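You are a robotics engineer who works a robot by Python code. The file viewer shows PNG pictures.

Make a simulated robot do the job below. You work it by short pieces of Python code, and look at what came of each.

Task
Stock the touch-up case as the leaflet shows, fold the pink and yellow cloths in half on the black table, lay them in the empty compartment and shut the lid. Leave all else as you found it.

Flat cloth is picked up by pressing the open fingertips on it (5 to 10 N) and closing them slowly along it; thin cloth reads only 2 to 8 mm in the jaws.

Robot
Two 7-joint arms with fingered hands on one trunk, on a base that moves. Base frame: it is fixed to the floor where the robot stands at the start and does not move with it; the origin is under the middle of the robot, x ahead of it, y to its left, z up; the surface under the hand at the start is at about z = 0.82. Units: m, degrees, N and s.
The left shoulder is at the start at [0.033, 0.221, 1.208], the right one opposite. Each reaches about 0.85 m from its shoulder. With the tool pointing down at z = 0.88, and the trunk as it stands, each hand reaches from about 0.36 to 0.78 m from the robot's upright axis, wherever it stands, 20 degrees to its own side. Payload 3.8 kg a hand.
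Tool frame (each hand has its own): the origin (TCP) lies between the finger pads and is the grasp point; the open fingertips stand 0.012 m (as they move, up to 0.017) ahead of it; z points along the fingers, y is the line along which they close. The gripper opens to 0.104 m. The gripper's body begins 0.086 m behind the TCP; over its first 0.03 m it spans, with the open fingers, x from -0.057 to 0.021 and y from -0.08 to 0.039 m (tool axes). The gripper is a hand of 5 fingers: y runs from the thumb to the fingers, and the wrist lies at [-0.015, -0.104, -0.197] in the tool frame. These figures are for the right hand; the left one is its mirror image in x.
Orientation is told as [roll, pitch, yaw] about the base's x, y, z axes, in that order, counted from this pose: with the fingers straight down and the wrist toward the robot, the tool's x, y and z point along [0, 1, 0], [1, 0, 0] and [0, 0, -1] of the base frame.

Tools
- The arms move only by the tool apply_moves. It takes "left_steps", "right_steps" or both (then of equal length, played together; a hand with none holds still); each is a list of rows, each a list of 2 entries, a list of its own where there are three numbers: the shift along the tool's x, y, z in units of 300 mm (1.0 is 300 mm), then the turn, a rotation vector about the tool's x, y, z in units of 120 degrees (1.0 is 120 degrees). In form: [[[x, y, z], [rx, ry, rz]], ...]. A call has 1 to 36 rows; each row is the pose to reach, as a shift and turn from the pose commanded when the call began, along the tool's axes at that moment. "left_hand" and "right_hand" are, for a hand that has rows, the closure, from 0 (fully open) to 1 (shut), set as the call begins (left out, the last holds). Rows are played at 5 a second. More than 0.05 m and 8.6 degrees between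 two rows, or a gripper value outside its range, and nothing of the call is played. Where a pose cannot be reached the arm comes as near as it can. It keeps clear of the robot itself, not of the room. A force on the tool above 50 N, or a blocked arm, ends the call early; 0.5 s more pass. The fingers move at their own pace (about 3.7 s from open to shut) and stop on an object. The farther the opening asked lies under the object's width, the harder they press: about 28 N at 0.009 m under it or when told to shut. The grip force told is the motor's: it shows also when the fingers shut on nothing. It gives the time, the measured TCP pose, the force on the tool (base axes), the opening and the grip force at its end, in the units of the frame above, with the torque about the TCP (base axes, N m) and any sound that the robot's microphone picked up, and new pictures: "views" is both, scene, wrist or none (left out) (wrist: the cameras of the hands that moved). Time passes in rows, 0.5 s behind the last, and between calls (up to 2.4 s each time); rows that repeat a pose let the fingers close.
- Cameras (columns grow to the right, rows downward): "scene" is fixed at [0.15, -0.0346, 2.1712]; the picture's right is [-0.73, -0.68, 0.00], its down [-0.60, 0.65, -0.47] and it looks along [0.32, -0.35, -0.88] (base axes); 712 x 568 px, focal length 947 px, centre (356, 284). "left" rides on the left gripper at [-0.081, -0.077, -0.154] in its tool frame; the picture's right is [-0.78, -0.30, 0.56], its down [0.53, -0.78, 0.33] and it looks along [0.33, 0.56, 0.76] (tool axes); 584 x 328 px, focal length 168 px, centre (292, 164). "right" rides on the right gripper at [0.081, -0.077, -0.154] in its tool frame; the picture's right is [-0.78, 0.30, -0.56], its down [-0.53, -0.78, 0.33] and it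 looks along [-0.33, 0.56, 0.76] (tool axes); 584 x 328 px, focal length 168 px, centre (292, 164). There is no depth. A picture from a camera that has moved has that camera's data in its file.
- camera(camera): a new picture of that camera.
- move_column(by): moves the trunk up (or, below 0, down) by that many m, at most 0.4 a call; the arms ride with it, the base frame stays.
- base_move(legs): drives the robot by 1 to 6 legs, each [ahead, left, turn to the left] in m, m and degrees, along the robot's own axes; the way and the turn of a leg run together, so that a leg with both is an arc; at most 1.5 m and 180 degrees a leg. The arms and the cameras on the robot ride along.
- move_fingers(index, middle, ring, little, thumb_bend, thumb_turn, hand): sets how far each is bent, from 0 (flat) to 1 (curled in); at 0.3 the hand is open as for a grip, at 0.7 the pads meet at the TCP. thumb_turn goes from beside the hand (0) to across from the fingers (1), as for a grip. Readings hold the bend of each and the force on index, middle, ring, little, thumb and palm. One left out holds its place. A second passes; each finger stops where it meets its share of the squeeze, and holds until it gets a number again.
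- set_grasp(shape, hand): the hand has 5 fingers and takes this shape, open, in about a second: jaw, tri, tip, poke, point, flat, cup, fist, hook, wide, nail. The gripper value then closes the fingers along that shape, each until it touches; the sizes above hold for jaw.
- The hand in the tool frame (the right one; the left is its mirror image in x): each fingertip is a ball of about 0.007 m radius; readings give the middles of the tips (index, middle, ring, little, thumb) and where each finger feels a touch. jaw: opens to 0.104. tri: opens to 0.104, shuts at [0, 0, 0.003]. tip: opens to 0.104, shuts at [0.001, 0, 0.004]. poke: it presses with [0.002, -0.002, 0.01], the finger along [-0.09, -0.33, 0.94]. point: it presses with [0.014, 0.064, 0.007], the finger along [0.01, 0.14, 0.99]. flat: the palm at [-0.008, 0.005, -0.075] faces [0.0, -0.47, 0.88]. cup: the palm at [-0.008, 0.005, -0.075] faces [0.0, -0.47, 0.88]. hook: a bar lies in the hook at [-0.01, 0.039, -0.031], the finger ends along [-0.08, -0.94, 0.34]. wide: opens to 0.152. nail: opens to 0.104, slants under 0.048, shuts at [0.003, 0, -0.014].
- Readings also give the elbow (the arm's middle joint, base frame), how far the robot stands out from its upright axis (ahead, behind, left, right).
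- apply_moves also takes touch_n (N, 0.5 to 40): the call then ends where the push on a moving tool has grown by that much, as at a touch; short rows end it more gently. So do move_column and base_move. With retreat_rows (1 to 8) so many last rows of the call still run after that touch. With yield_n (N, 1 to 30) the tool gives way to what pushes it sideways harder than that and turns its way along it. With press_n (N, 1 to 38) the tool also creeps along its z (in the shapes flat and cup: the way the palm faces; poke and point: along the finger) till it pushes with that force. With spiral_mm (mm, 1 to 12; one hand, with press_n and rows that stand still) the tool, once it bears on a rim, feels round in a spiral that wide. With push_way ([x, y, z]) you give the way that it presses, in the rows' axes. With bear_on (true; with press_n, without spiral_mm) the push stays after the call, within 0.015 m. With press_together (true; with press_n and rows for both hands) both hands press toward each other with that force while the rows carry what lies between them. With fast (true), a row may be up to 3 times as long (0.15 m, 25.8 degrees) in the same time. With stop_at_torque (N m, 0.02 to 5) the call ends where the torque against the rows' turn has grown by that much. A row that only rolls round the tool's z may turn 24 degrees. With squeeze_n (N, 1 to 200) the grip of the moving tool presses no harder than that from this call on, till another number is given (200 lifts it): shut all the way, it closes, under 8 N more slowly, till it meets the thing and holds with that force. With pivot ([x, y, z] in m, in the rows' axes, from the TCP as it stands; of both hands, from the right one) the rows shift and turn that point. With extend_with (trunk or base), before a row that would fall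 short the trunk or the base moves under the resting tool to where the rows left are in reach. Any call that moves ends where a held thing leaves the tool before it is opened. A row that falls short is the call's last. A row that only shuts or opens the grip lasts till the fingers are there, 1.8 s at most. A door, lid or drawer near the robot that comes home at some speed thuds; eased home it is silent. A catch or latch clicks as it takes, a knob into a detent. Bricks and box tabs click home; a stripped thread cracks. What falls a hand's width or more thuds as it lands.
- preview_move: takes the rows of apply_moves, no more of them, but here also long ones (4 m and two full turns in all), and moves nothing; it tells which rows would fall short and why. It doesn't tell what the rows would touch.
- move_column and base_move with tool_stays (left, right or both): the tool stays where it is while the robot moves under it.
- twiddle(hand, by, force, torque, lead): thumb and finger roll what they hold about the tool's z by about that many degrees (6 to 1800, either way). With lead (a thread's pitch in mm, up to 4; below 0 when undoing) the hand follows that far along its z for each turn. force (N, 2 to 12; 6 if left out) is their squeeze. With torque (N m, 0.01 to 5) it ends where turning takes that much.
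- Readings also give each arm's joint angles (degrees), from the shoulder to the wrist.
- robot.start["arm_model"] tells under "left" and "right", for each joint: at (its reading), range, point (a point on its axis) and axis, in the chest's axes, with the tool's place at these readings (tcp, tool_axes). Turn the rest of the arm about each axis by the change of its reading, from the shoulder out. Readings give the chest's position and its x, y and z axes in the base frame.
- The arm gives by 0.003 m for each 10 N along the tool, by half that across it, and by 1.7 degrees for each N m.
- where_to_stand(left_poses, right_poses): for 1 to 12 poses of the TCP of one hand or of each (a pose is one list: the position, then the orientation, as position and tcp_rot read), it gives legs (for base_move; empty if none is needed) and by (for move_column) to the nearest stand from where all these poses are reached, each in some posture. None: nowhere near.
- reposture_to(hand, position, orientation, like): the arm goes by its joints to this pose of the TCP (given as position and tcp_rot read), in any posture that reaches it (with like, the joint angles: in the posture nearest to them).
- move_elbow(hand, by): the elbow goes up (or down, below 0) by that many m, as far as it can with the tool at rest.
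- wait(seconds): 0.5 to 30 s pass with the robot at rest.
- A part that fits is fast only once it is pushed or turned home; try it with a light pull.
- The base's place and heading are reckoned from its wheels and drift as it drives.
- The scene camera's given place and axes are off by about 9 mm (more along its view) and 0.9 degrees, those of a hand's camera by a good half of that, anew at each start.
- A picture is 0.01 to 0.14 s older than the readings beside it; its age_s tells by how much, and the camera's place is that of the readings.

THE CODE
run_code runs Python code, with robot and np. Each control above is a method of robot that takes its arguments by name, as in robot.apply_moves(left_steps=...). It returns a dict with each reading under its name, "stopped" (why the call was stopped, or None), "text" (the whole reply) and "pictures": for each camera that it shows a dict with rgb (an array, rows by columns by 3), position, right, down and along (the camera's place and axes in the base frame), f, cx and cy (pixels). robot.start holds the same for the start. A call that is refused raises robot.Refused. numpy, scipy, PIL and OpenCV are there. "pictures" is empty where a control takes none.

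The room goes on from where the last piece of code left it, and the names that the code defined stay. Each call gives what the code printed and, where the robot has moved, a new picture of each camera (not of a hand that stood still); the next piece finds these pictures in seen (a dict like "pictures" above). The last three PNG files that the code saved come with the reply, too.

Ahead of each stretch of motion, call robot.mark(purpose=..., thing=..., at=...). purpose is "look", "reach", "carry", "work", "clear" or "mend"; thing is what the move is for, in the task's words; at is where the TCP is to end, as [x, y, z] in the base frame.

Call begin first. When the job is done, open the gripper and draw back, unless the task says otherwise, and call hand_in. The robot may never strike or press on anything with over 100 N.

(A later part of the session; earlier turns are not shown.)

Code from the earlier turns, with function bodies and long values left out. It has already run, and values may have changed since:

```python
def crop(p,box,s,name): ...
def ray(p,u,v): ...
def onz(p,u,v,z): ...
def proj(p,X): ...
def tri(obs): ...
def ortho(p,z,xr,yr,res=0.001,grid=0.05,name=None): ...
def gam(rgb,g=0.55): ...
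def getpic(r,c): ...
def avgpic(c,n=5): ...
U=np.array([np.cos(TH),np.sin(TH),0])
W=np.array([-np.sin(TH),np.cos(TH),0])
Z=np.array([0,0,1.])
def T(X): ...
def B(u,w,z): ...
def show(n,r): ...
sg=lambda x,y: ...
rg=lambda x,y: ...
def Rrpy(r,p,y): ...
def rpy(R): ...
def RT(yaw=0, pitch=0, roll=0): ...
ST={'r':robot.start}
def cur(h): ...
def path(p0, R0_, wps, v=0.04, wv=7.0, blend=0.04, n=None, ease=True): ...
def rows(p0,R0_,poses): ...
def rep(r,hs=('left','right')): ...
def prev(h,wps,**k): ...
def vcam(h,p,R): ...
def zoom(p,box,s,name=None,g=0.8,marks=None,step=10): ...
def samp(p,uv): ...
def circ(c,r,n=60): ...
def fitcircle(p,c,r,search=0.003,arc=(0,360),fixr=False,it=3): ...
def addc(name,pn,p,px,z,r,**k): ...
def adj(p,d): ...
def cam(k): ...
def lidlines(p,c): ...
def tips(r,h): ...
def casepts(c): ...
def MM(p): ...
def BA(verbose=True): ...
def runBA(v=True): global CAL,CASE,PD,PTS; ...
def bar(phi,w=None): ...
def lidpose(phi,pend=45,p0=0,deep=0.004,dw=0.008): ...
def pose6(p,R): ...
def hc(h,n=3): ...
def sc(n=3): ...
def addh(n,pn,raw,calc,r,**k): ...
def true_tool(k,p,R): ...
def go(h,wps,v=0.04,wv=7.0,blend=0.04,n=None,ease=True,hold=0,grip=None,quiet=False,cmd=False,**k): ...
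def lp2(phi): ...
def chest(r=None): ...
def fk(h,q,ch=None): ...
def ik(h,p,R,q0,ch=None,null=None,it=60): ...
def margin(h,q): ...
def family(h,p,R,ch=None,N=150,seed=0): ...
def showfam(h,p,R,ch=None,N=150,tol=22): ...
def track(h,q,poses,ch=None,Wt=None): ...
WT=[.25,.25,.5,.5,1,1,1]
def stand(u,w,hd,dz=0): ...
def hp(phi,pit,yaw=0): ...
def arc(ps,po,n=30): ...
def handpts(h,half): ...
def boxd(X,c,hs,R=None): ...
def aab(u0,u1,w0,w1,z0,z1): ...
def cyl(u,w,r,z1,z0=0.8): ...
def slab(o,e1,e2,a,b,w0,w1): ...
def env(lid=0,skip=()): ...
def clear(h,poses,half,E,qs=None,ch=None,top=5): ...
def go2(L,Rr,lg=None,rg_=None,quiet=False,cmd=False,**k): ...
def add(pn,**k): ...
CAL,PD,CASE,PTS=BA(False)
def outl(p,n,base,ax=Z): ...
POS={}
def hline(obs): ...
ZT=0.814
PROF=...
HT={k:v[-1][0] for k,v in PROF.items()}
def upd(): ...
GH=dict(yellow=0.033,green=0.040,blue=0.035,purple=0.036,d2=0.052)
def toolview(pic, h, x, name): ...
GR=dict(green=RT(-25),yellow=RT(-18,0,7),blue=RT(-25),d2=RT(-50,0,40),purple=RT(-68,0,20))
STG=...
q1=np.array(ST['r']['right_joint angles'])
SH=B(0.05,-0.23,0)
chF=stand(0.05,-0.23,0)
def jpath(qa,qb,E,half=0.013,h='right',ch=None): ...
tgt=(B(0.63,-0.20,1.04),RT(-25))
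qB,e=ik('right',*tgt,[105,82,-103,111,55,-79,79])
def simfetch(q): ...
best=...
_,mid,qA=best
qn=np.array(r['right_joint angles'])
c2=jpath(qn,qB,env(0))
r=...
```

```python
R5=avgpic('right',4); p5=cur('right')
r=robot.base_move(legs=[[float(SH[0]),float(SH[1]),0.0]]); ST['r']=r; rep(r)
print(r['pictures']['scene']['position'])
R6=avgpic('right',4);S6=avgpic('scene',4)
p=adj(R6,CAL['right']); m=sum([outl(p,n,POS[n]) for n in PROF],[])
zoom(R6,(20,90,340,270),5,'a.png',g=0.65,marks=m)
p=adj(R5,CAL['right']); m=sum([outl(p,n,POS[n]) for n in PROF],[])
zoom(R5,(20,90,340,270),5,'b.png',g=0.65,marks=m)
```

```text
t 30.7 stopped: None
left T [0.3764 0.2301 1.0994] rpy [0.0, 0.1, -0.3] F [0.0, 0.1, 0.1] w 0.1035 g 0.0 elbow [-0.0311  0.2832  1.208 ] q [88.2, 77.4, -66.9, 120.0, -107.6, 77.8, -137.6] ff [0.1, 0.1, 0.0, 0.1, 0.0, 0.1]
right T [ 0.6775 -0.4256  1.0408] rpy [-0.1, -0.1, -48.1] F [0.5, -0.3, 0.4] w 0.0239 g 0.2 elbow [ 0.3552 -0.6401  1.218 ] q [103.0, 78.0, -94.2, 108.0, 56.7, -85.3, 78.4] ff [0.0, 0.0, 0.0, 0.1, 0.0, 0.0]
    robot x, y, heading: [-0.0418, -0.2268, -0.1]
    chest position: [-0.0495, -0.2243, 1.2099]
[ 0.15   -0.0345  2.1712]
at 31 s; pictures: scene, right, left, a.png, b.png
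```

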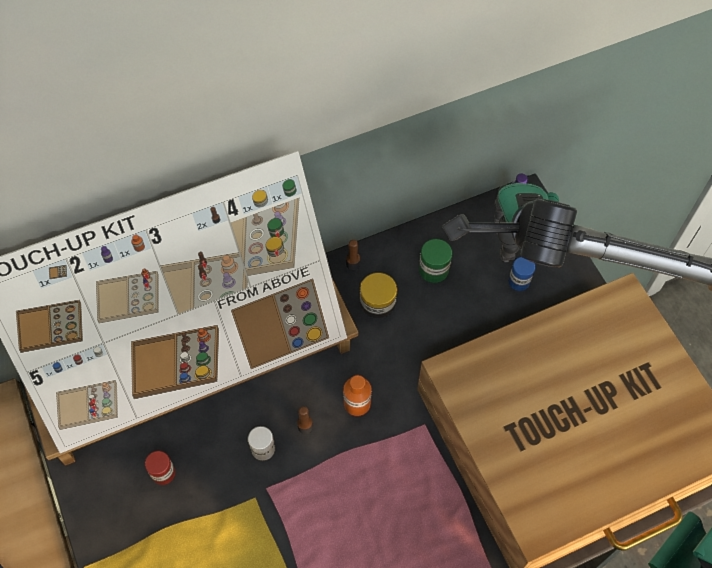

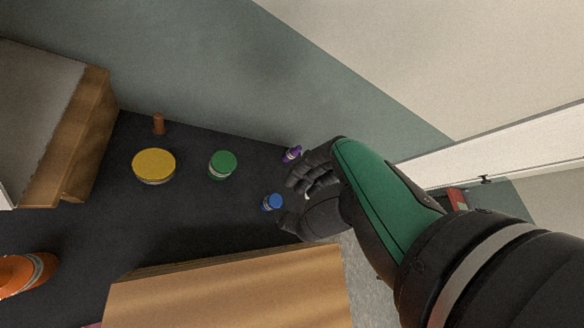

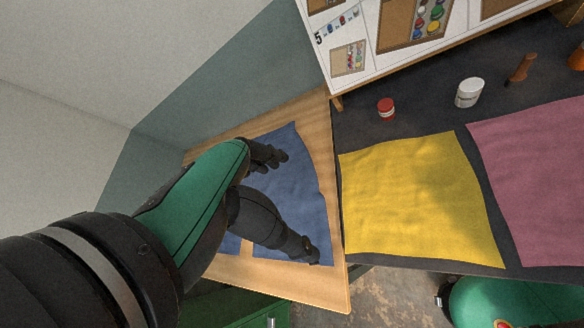

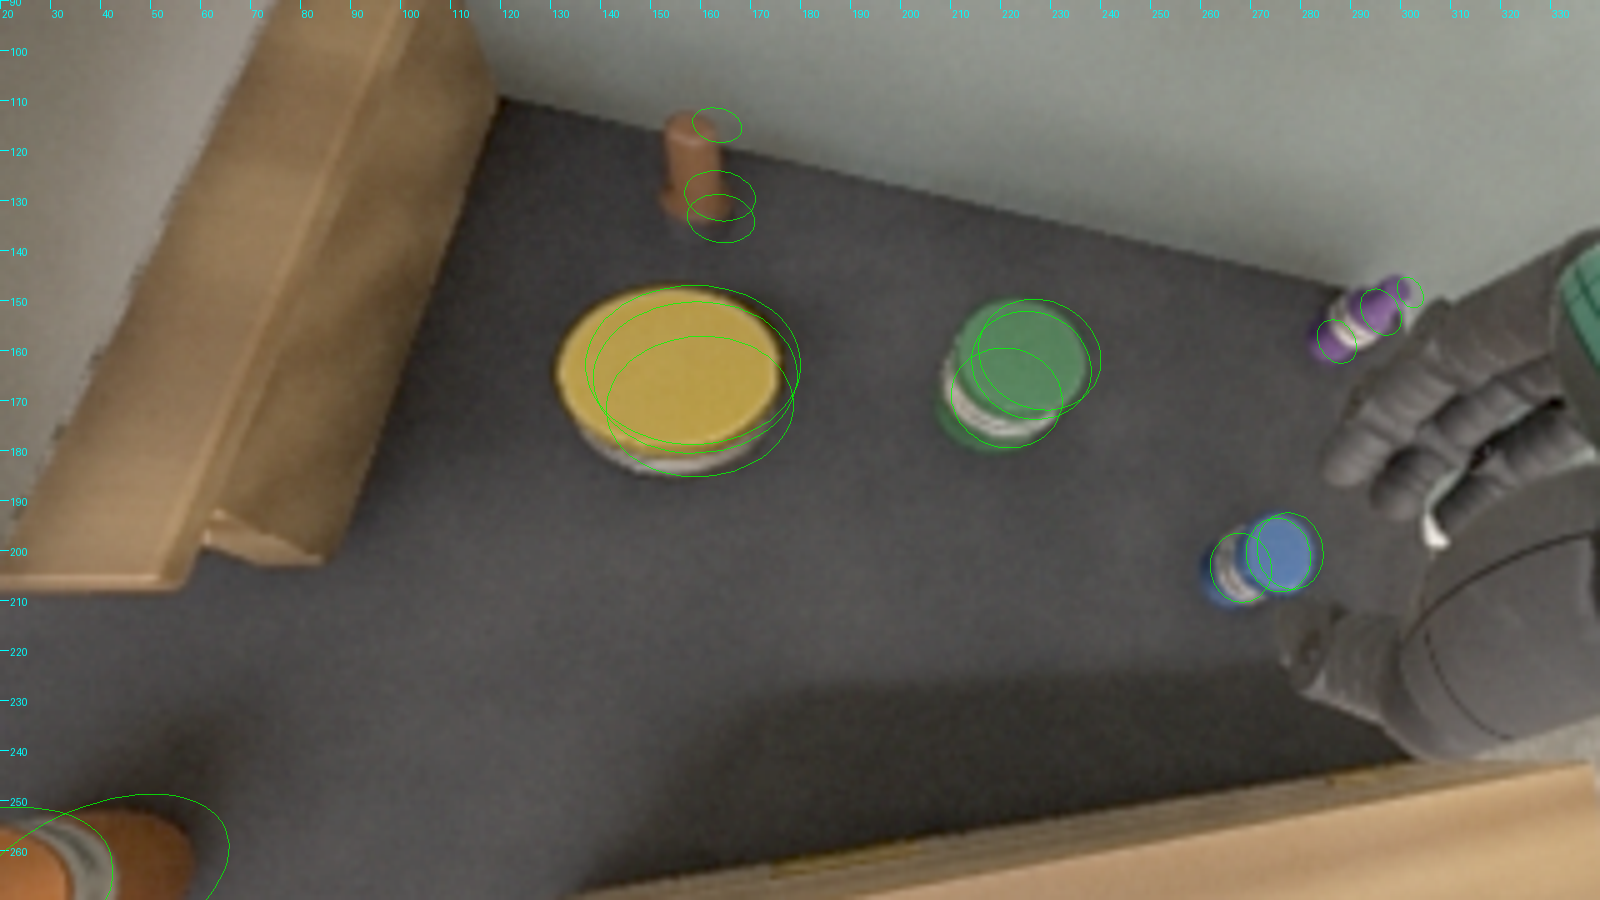

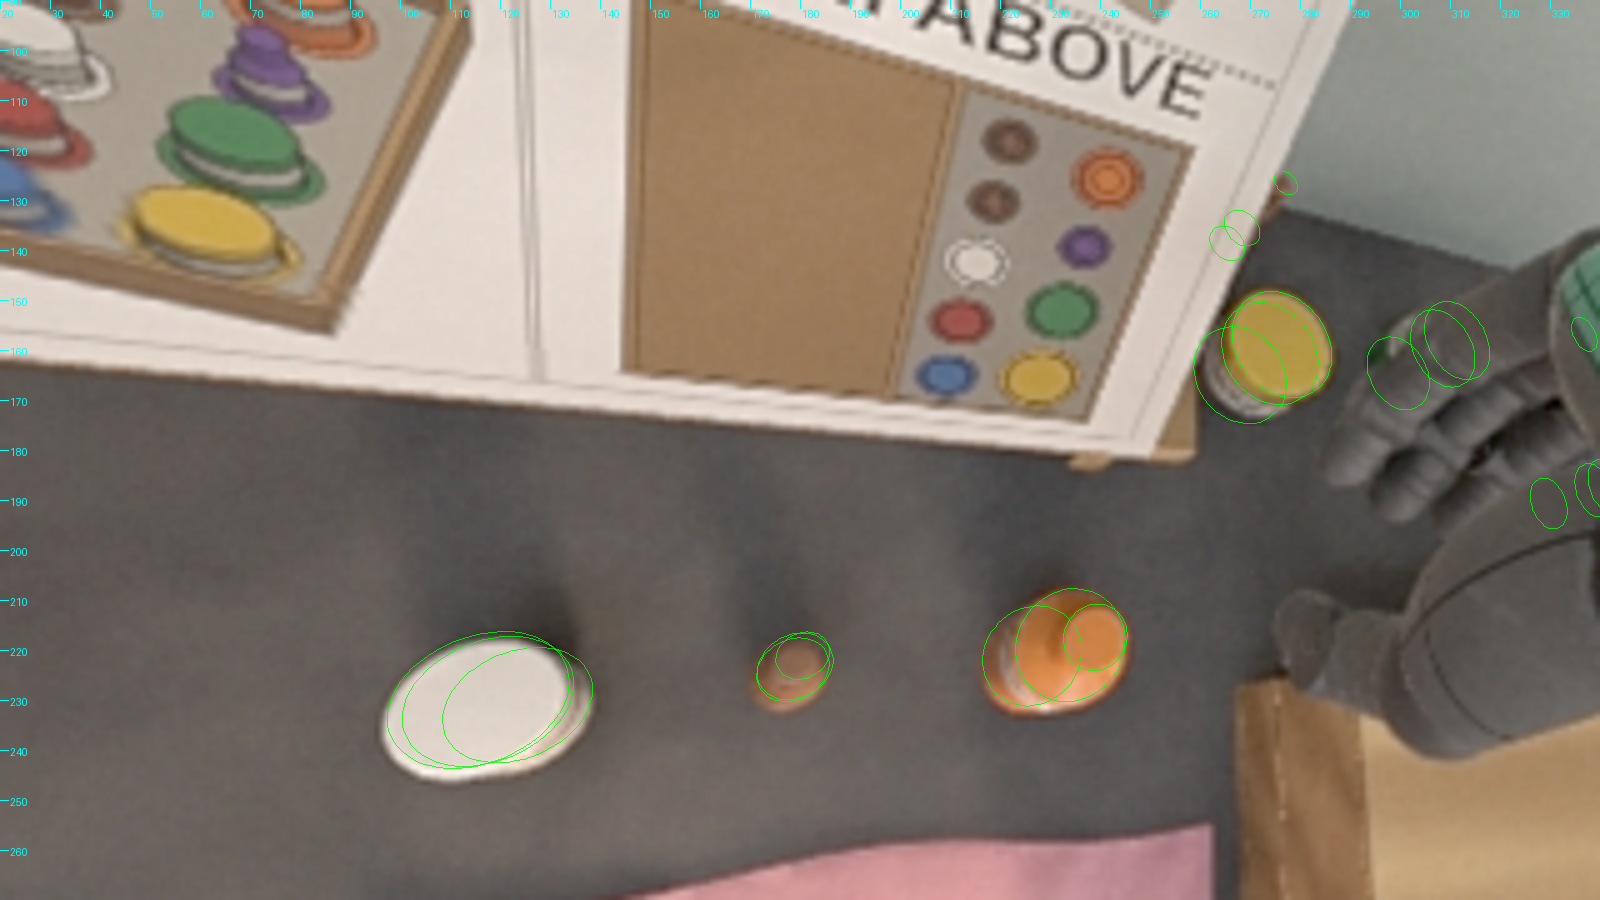

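```python
ODO=dict(R=np.eye(3),t=np.zeros(3))
def cur(h):
    r=ST['r']; return ODO['R']@np.array(r[h+'_position'],float)+ODO['t'],ODO['R']@Rrpy(*r[h+'_tcp_rot'])
def chest(r=None):
    r=r or ST['r']; return ODO['R']@np.array(r['chest position'])+ODO['t'],ODO['R']@np.array(r['chest axes']).T
def told(p,R): return ODO['R'].T@(p-ODO['t']),ODO['R'].T@R
def odo(p):
    q=dict(p); q['position']=ODO['R']@p['position']+ODO['t']
    for k in('right','down','along'): q[k]=ODO['R']@p[k]
    return q
def hc(h,n=4): return odo(adj(avgpic(h,n),CAL[h]))
def tipsw(h): p,R=cur(h); return p+np.array(ST['r'][h+'_fingertips'])@R.T
def mark(purpose,thing,at): robot.mark(purpose=purpose,thing=thing,at=np.round(told(np.array(at),np.eye(3))[0],3).tolist())
def top(p,n,guess=None,search=0.0025,**k):
    g=POS[n] if guess is None else guess
    c,r,e=fitcircle(p,g+Z*HT[n],PROF[n][-1][1],search=search,**k); return c-Z*HT[n],r,e
p=adj(R6,CAL['right'])
for n in('yellow','green','blue'):
    c,r,e=top(p,n,POS[n]+0.006*W); print(n,T(c-POS[n]),round(r,4),round(e,5))
print('d2',T(onz(p,157.8,115.5,ZT+HT['d2'])-POS['d2']),'purple',T(onz(p,299.8,148,ZT+HT['purple'])-POS['purple']))
L6=avgpic('left',4); p=adj(L6,CAL['left'])
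for n in('red','white'):
    c,r,e=top(p,n,POS[n]+0.004*W,search=0.004); print('L',n,T(c-POS[n]),round(r,4),round(e,5))
p=adj(R5,CAL['right'])
for n in('yellow','white','orange'):
    c,r,e=top(p,n); print('before',n,T(c-POS[n]),round(r,4),round(e,5))
print('d1',T(onz(p,179.6,222,ZT+HT['d1'])-POS['d1']))
s=adj(S6,CAL['scene']); zoom(S6,(430,160,600,300),8,'a.png',g=0.55,marks=list(proj(s,tipsw('right'))))
zoom(L6,(320,40,584,328),4.5,'b.png',g=0.6,marks=sum([outl(adj(L6,CAL['left']),n,POS[n]) for n in PROF],[]))
```

```text
yellow [-0.0025  0.006   0.    ] 0.0281 0.00023
green [-0.0033  0.0074  0.    ] 0.0251 0.00036
blue [-0.0015  0.0055  0.    ] 0.0172 0.00031
d2 [-0.0037  0.0073  0.069 ] purple [-0.0002  0.0076  0.073 ]
L red [-0.0007  0.0058  0.    ] 0.0177 0.00053
L white [0.002  0.0049 0.    ] 0.0172 0.00019
before yellow [-0.0004  0.0011  0.    ] 0.0284 0.00035
before white [-0.0026  0.0001  0.    ] 0.0173 0.00012
before orange [-0.0005  0.0001  0.    ] 0.0105 0.00032
d1 [-0.0013  0.0011  0.069 ]
at 31 s; pictures: a.png, b.png
```

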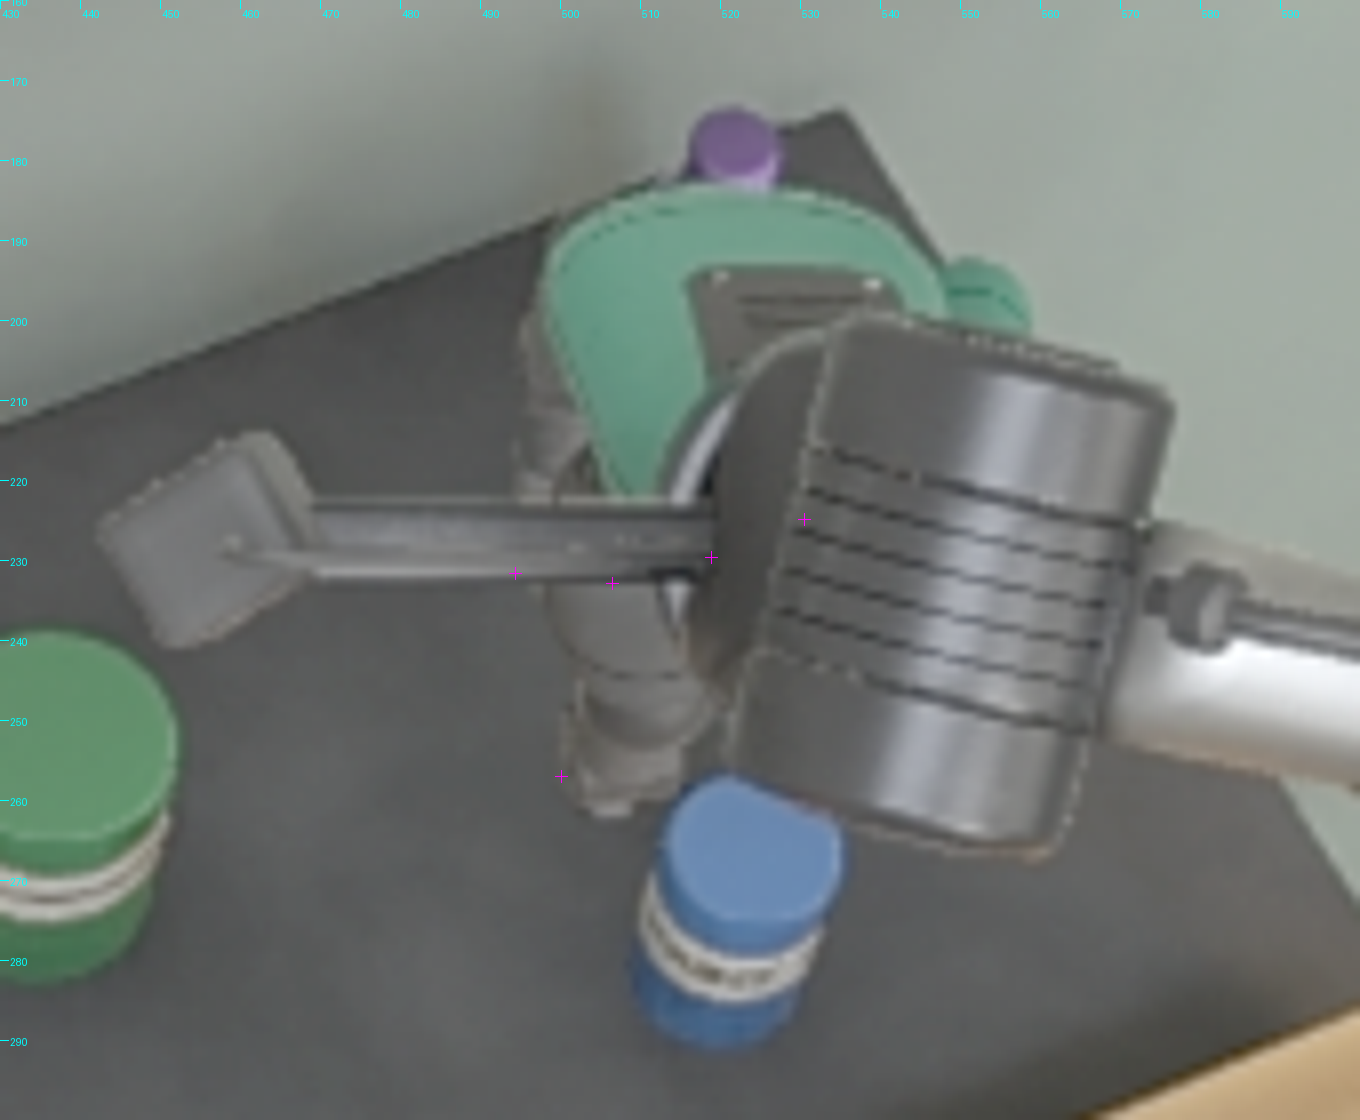

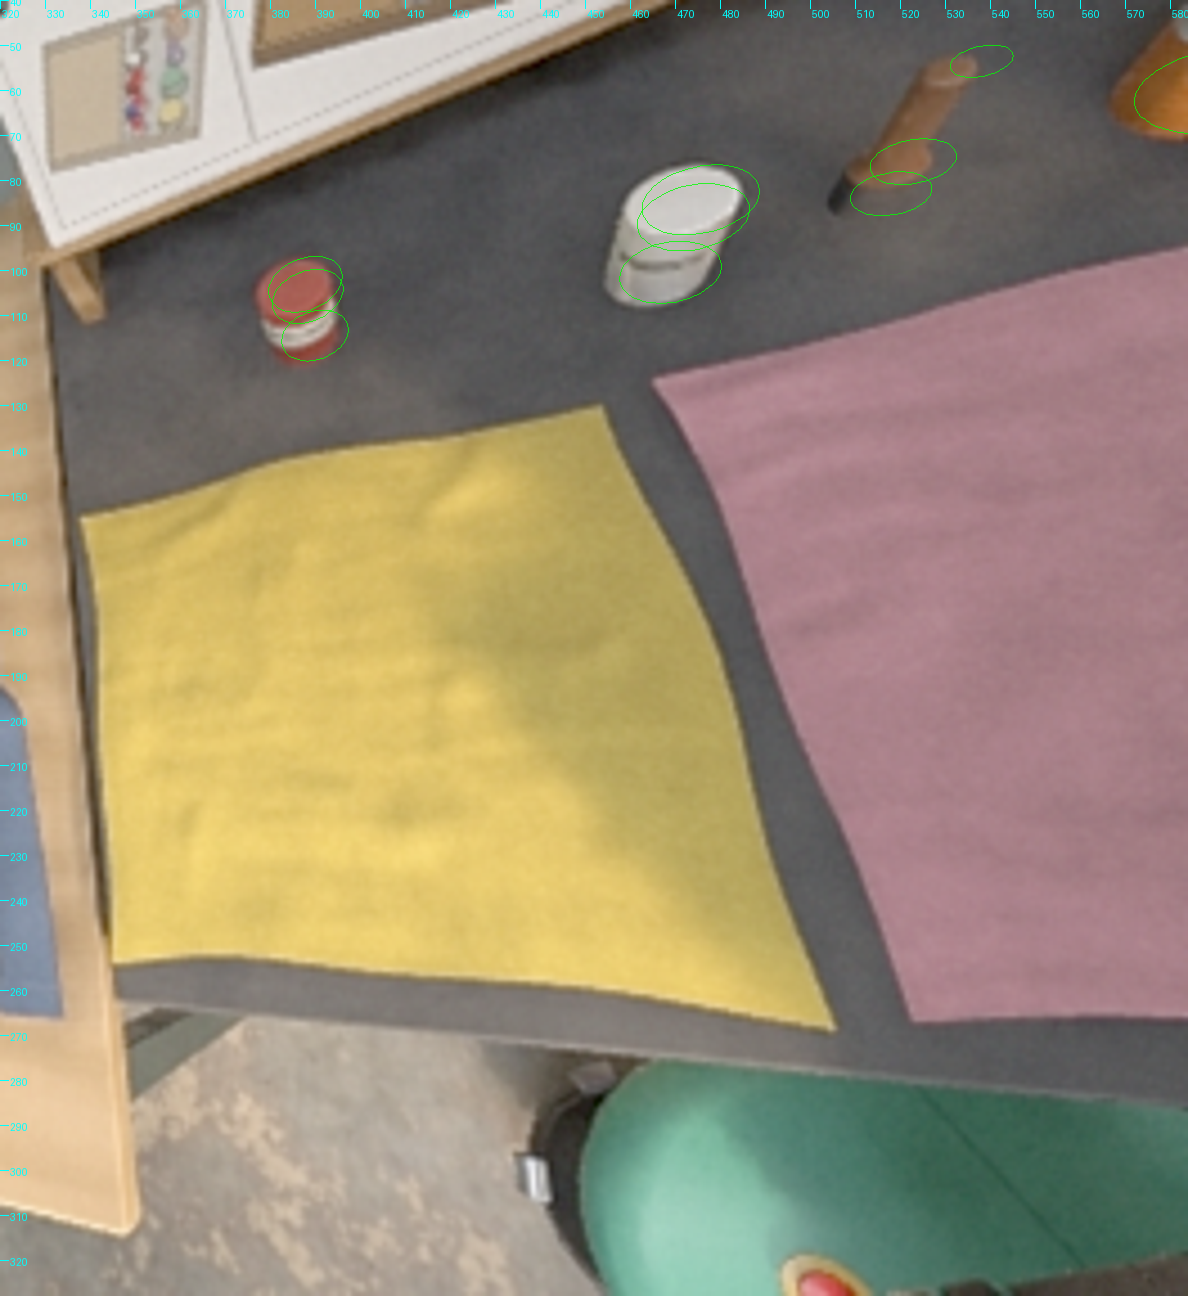

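```python
ODO['t']=B(0.002,-0.0065,0)
GH=dict(yellow=0.036,green=0.044,blue=0.038,purple=0.037,d2=0.053,d1=0.053,white=0.039,red=0.039,orange=0.046)
def gpose(n,R,base=None,gh=None,dx=0.002):
    b=POS[n] if base is None else base; return (b+Z*(GH[n] if gh is None else gh)+R[:,0]*dx,R)
def up(pose,z): p=pose[0].copy(); p[2]=z; return (p,pose[1])
def upby(pose,d): return (pose[0]+Z*d,pose[1])
def cl(w): return float(np.clip(1-w/0.104,0,1))
LID=[0]
def check(h,wps,half,skip=(),show=True,**k):
    ps=path(*cur(h),wps,**k); o=track(h,ST['r'][h+'_joint angles'],ps,Wt=WT); Q=[a for a,e in o]
    c=clear(h,ps,half,env(LID[0],skip),Q,top=4); pv=robot.preview_move(**{h+'_steps':rows(*cur(h),ps)})['text'].split('\n')
    pv=[l for l in pv if 'fingertips at' not in l]
    if show: print(len(ps),'rows',pv,c,'q',Q[-1].round(0),'minmarg',min(margin(h,a).min() for a in Q).round(0),'q6',max(abs(a[5]) for a in Q).round(0))
    return 'every row is in reach' in pv[0],c
def look(h,n,box=None,name='a.png',base=None,extra=(),s=8):
    p=hc(h); b=POS[n] if base is None else base; uv=proj(p,b+Z*0.03)
    box=box or (int(uv[0])-70,int(uv[1])-55,int(uv[0])+70,int(uv[1])+55)
    zoom(p,box,s,name,g=0.6,marks=outl(p,n,b)+list(proj(p,tipsw(h)))+list(extra)); return p
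g=gpose('green',GR['green']); wps=[upby(g,0.075),g]
ok,c=check('right',wps,0.036,skip=('green',),v=0.03)
if ok and c[0][1][0]>0.008:
    mark('reach','the green jar',g[0]); r=go('right',wps,v=0.03,grip=cl(0.072)); p=look('right','green')
```

```text
10 rows ['every row is in reach'] [('table', (0.032, 9, 24)), ('wall', (0.042, 9, 3)), ('yellow', (0.051, 9, 27)), ('leaflet', (0.058, 9, 48))] q [  89.   52. -108.   71.   54.  -58.   85.] minmarg 31.0 q6 84.0
t 33.8 stopped: None
right T [ 0.78   -0.3894  0.858 ] rpy [0.0, -0.1, -48.1] F [0.2, -0.5, 0.5] w 0.0707 g 0.1 elbow [ 0.4273 -0.5409  1.165 ] q [84.0, 53.2, -99.8, 71.3, 50.2, -60.6, 83.5] ff [0.0, 0.0, 0.0, 0.1, 0.1, 0.0]
    right joints allow a turn about the tool's z of: [50.0, -50.0]
    robot x, y, heading: [-0.0419, -0.2273, -0.1]
    chest position: [-0.0498, -0.2273, 1.2096]
at 34 s; pictures: scene, right, a.png
```

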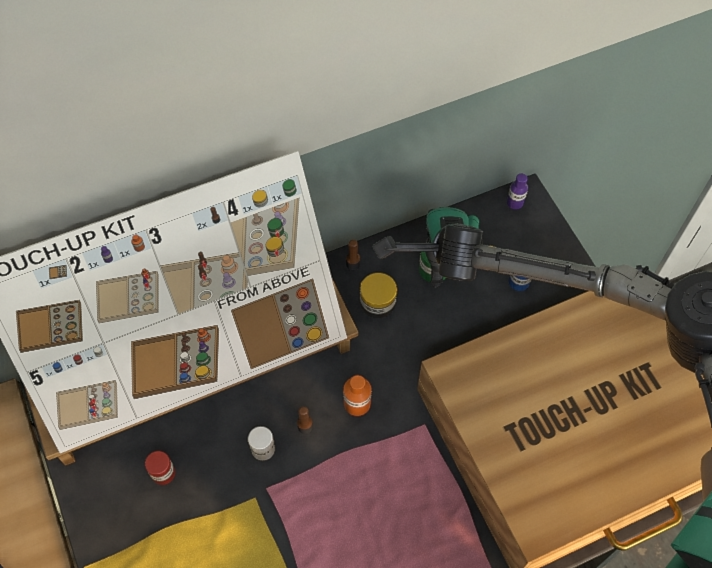

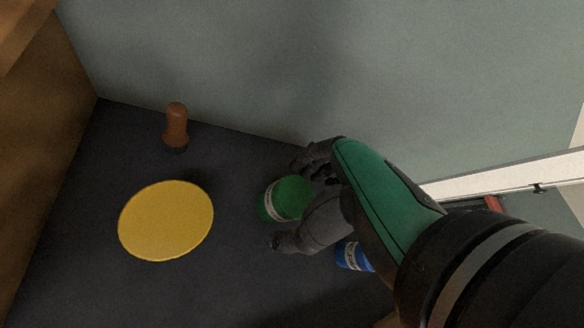

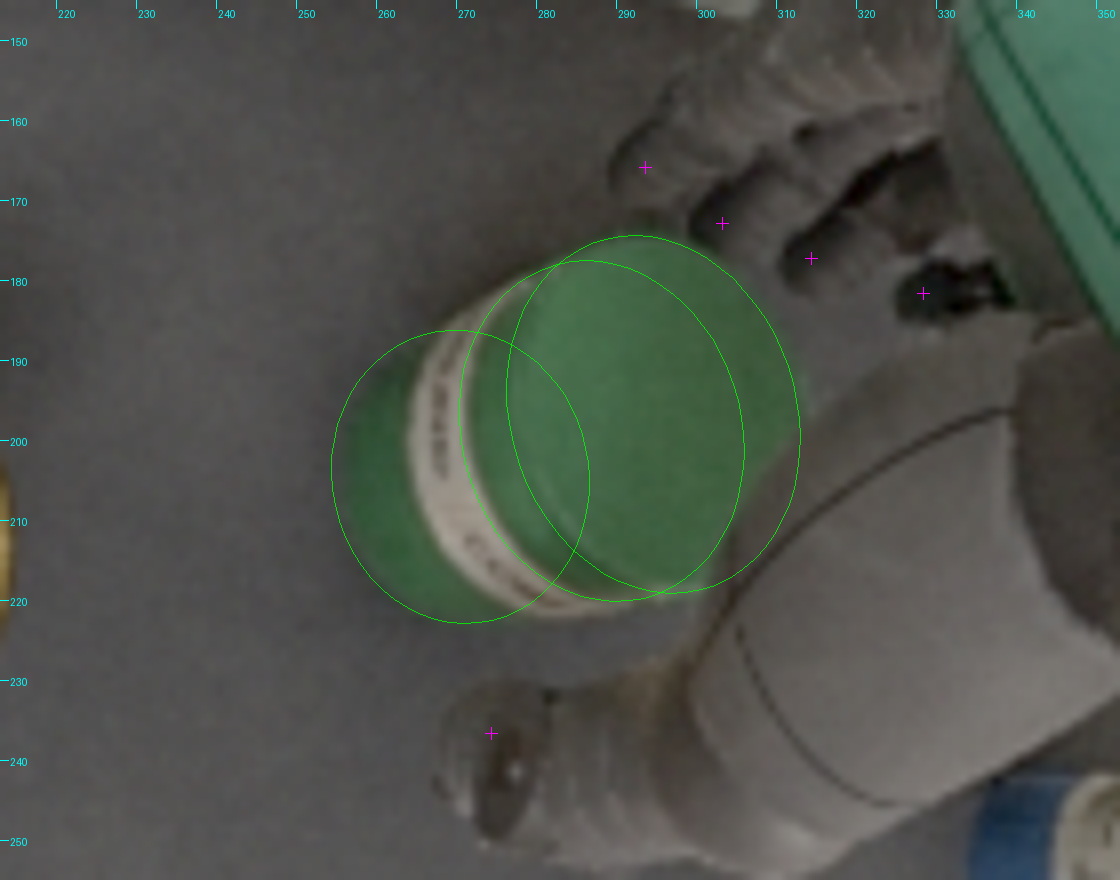

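```python
def grip(h,w,n=1,**k):
    r=robot.apply_moves(**{h+'_steps':[[[0,0,0],[0,0,0]]]*n,h+'_hand':cl(w)},**k); ST['r']=r
    print('t',r['clock'],r['stopped'],'w',r[h+'_width'],'g',r[h+'_gripper_force'],'ff',r[h+'_finger forces'],'F',r[h+'_contact_force'],r[h+'_fingertips']); return r
r=grip('right',0.039,squeeze_n=12); p=look('right','green')
```

```text
t 35.1 None w 0.0422 g 11.4 ff [5.9, 3.6, 0.0, 0.1, 10.1, 0.1] F [-0.2, 0.2, 0.5] [[0.0057, 0.0301, 0.0044], [-0.0113, 0.0293, 0.0038], [-0.0276, 0.0236, -0.0001], [-0.0432, 0.026, -0.0124], [0.0002, -0.0273, 0.0026]]
at 35 s; pictures: scene, right, a.png
```

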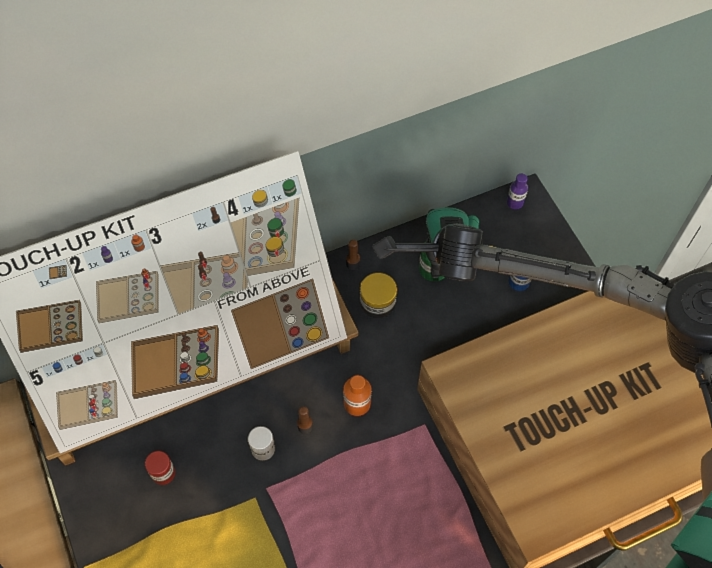

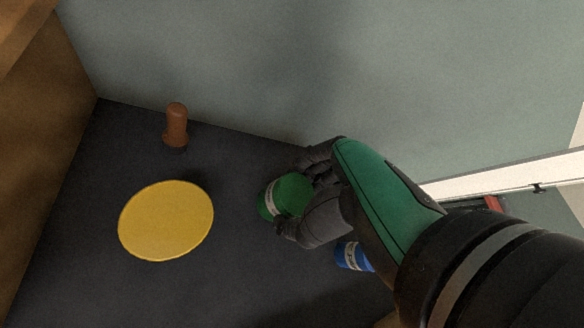

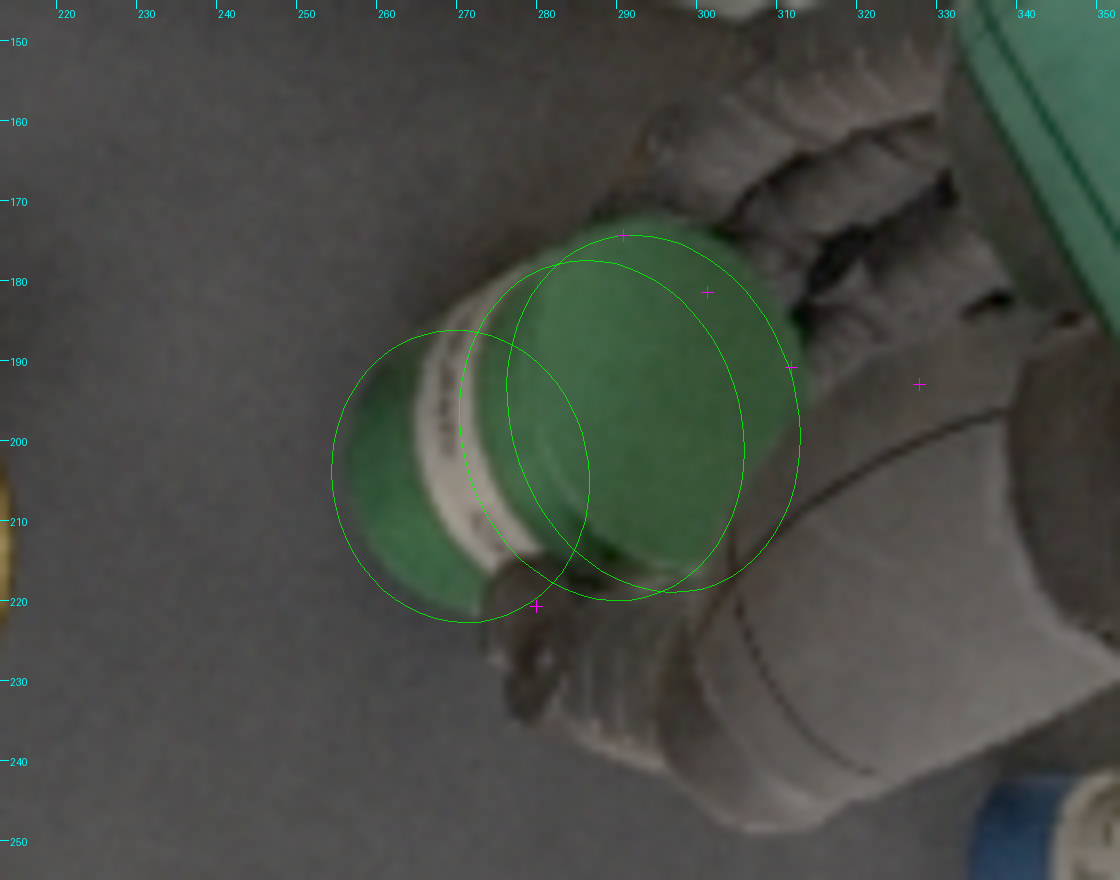

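```python
HELD={}
_hp=handpts
def handpts(h,half):
    S=_hp(h,half)
    if h in HELD:
        n,b,ax=HELD[h]; r=PROF[n][0][1]; e1=np.cross(ax,[0,1,0]);e1/=np.linalg.norm(e1);e2=np.cross(ax,e1)
        S=np.vstack([S,[(*(b+ax*hh+(r-0.003)*(np.cos(a)*e1+np.sin(a)*e2)),0.003) for hh in (0.003,0.02) for a in np.arange(8)*np.pi/4]])
    return S
def hold(h,n,base=None):
    p,R=cur(h); HELD[h]=(n,R.T@((POS[n] if base is None else base)-p),R.T@Z)
def ppose(h,base,R): return (base-R@HELD[h][1],R)
hold('right','green'); g=cur('right')
d=ppose('right',*STG['green']); wps=[up(g,0.99),up(d,0.99),upby(d,0.012)]
ok,c=check('right',wps,0.024,skip=('green','table'),v=0.036,blend=0.07)
if ok and c[0][1][0]>0.008:
    mark('carry','the green jar, to the front of the table',d[0]); r=go('right',wps,v=0.036,blend=0.07); F0=r['right_contact_force']
    if not r['stopped']:
        r=go('right',[upby(d,-0.006)],v=0.003,ease=False,touch_n=3)
        p_,R_=cur('right'); b=p_+R_@HELD['right'][1]; print('base at',T(b)); p=look('right','green',base=b)
```

```text
19 rows ['every row is in reach'] [('lid', (0.032, 10, 54)), ('wall', (0.049, 0, 3)), ('cL', (0.055, 18, 18)), ('yellow', (0.058, 0, 50))] q [  84.   51. -106.  129.   32.  -81.  102.] minmarg 10.0 q6 88.0
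t 39.3 stopped: None
right T [ 0.4831 -0.188   0.8738] rpy [0.3, 0.2, -13.1] F [0.0, -0.3, -0.8] w 0.0418 g 8.5 elbow [ 0.4318 -0.5337  1.1659] q [85.9, 51.5, -107.4, 128.9, 32.5, -80.1, 102.3] ff [4.4, 2.5, 0.0, 0.1, 6.7, 0.0]
    right joints allow a turn about the tool's z of: [80.0, -60.0]
    robot x, y, heading: [-0.0419, -0.2273, -0.1]
    chest position: [-0.0496, -0.2272, 1.2095]
t 41.4 stopped: stopped in row 7 (right hand): the force on the tool changed by as much as was asked; the commanded pose now lies on the row's line, as far along as the tool got
right T [ 0.4843 -0.1883  0.8596] rpy [0.0, -0.2, -13.1] F [-0.1, -0.3, 0.6] w 0.0422 g 8.9 elbow [ 0.4316 -0.5306  1.159 ] q [84.0, 50.7, -108.1, 127.4, 30.0, -79.5, 103.0] ff [4.7, 3.0, 0.0, 0.0, 7.4, 0.0]
    right joints allow a turn about the tool's z of: [80.0, -60.0]
    robot x, y, heading: [-0.0419, -0.2273, -0.1]
    chest position: [-0.0499, -0.2272, 1.2095]
    stopped in row 7 (right hand): the force on the tool changed by as much as was asked; the commanded pose now lies on the row's line, as far along as the tool got
base at [ 0.486  -0.1952  0.8155]
at 41 s; pictures: scene, right, a.png
```

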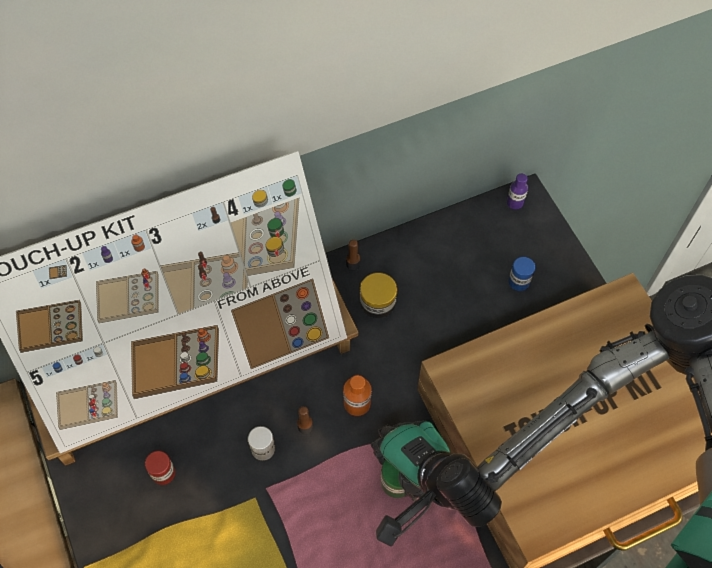

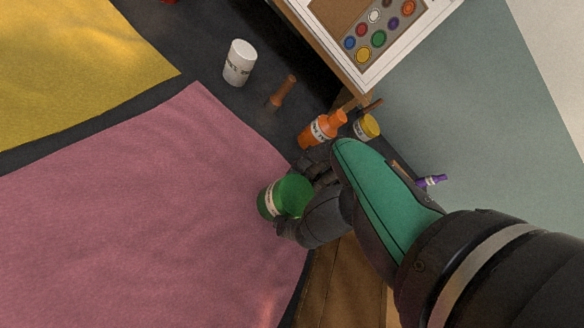

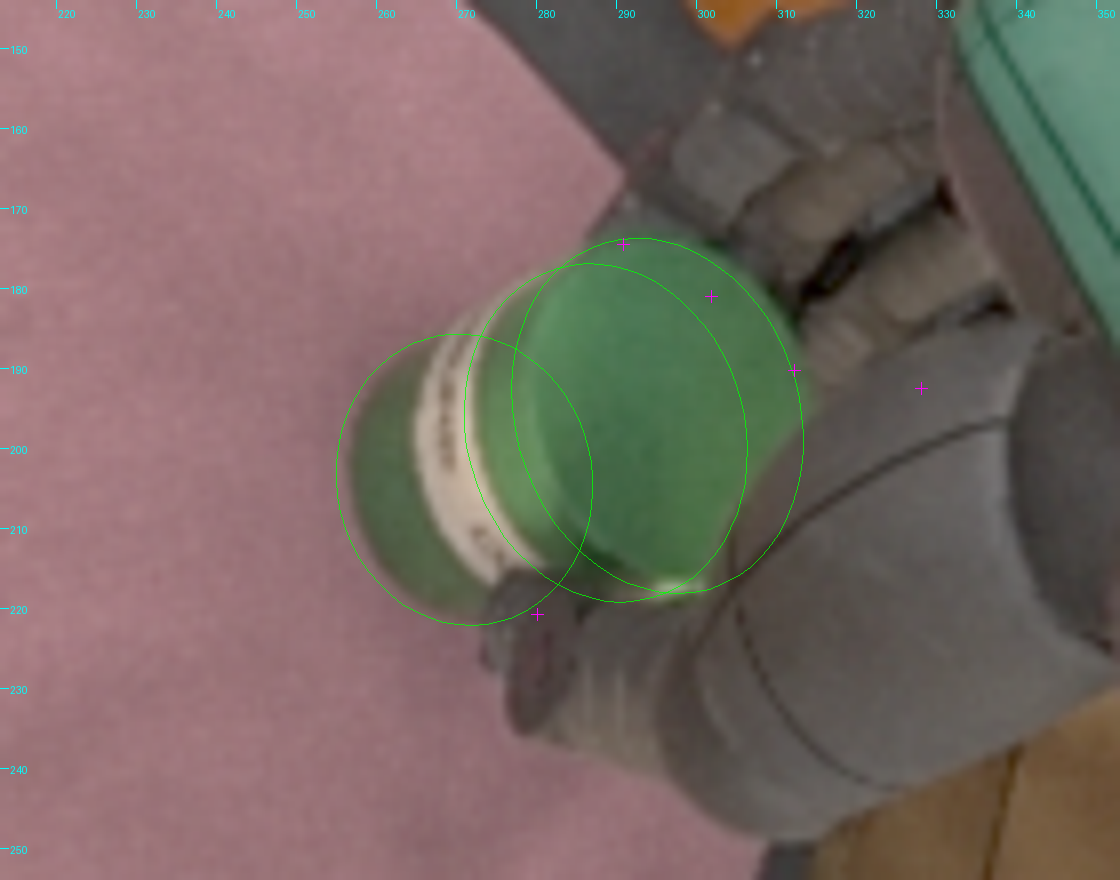

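```python
POS['green']=b.copy(); del HELD['right']; upd()
mark('clear','the green jar',up(cur('right'),0.95)[0]); r=grip('right',0.060)
p=look('right','green',name='b.png')
g=gpose('yellow',GR['yellow']); c0_=cur('right'); wps=[up(c0_,0.965),(B(0.62,-0.26,0.975),RT(-10,0,3)),(g[0]+Z*0.085-U*0.012,g[1]),upby(g,0.03),g]
ok,c=check('right',wps,0.038,skip=('yellow','green'),v=0.036,blend=0.06)
if ok and c[0][1][0]>0.008:
    mark('reach','the yellow tin',g[0]); r=go('right',wps,v=0.036,blend=0.06,grip=cl(0.076)); p=look('right','yellow',extra=outl(hc('right',1),'d2',POS['d2']))
```

```text
t 42.8 None w 0.058 g 0.0 ff [0.0, 0.0, 0.0, 0.1, 0.0, 0.0] F [-0.1, 0.0, 0.4] [[0.0052, 0.0378, 0.0043], [-0.0115, 0.037, 0.004], [-0.0268, 0.0363, 0.0002], [-0.0435, 0.0385, -0.0125], [0.0004, -0.039, 0.0027]]
16 rows ['every row is in reach'] [('d2', (0.013, 15, 3)), ('leaflet', (0.018, 15, 48)), ('table', (0.024, 15, 24)), ('shelf', (0.039, 13, 27))] q [  84.   46. -101.   75.   48.  -57.   91.] minmarg 11.0 q6 86.0
t 46.3 stopped: None
right T [ 0.7628 -0.2787  0.8498] rpy [6.9, 0.0, -40.8] F [0.3, 0.3, 0.5] w 0.0741 g 0.1 elbow [ 0.439  -0.5101  1.155 ] q [82.3, 46.4, -98.7, 74.5, 46.9, -57.2, 90.3] ff [0.0, 0.0, 0.1, 0.0, 0.1, 0.1]
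    right joints allow a turn about the tool's z of: [60.0, -40.0]
    robot x, y, heading: [-0.0419, -0.2273, -0.1]
    chest position: [-0.0498, -0.2272, 1.2098]
at 46 s; pictures: scene, right, b.png, a.png
```

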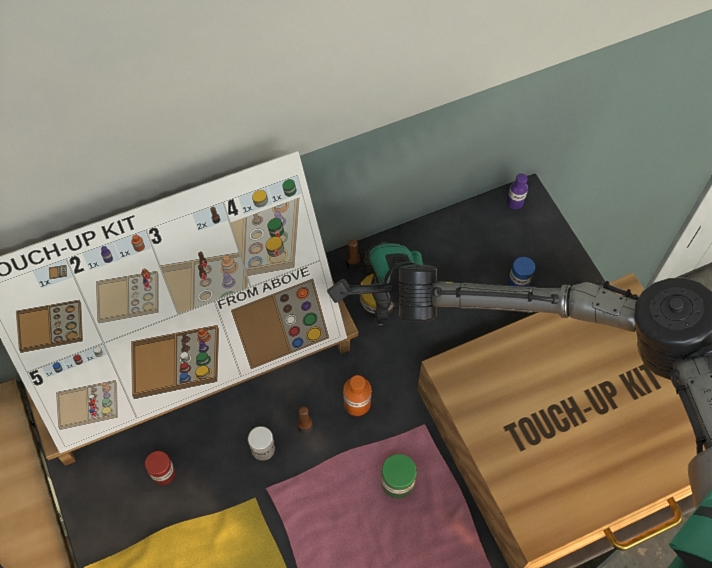

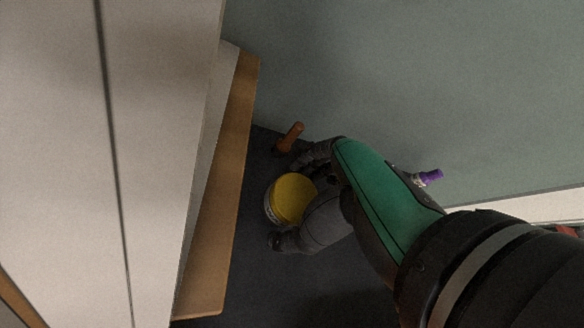

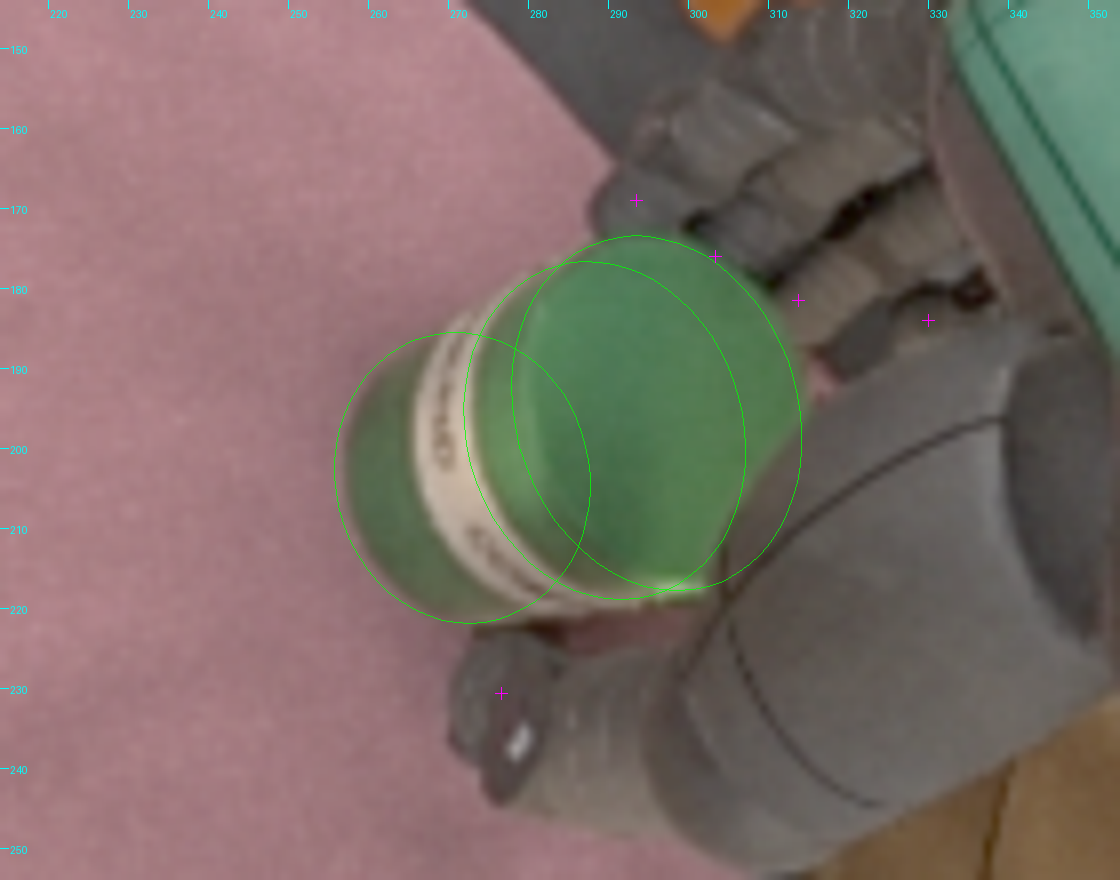

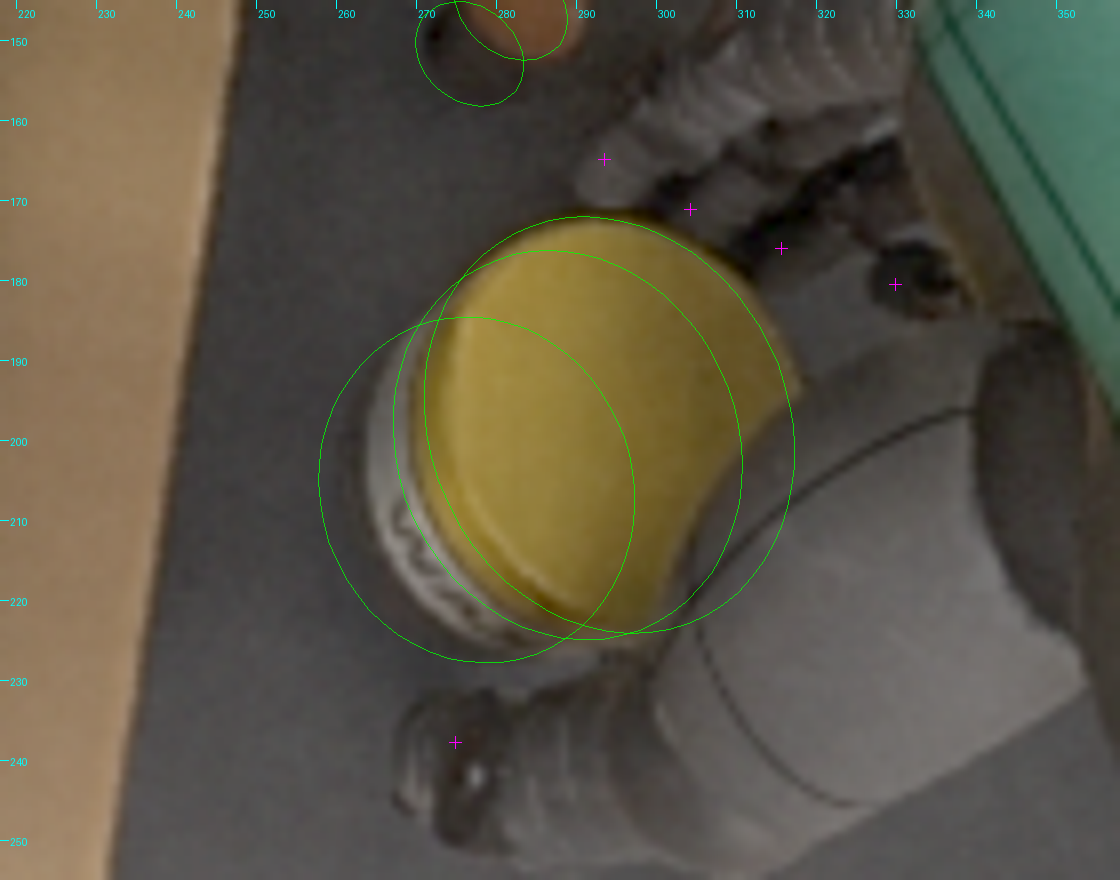

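```python
def carry(n,wps,d,thing,half,touch=3,v=0.036,blend=0.07,minc=0.008,skip=()):
    ok,c=check('right',wps,half,skip=(n,'table')+tuple(skip),v=v,blend=blend)
    if not(ok and c[0][1][0]>minc): print('NOT MOVED'); return None
    mark('carry',thing,d[0]); r=go('right',wps,v=v,blend=blend)
    if r['stopped']: return None
    r=go('right',[upby(d,-0.006)],v=0.003,ease=False,touch_n=touch)
    p_,R_=cur('right'); b=p_+R_@HELD['right'][1]; print('base at',T(b)); look('right',n,base=b); return b
r=grip('right',0.0465,squeeze_n=12)
if r['right_gripper_force']>6:
    hold('right','yellow'); g=cur('right'); d=ppose('right',*STG['yellow'])
    b=carry('yellow',[upby(g,0.03),(B(0.745,-0.295,0.975),g[1]),(B(0.60,-0.22,0.985),RT(-5,0,7)),up(d,0.955),upby(d,0.010)],d,'the yellow tin, to the front of the table',0.027,blend=0.06)
```

```text
t 48.3 None w 0.048 g 6.0 ff [2.3, 3.0, 0.1, 0.0, 5.9, 0.0] F [0.0, 0.3, 1.0] [[0.0069, 0.0311, 0.0042], [-0.0108, 0.0319, 0.0037], [-0.0272, 0.0259, 0.0004], [-0.0416, 0.0283, -0.012], [-0.0001, -0.0327, 0.0021]]
at 48 s; pictures: scene, right
```

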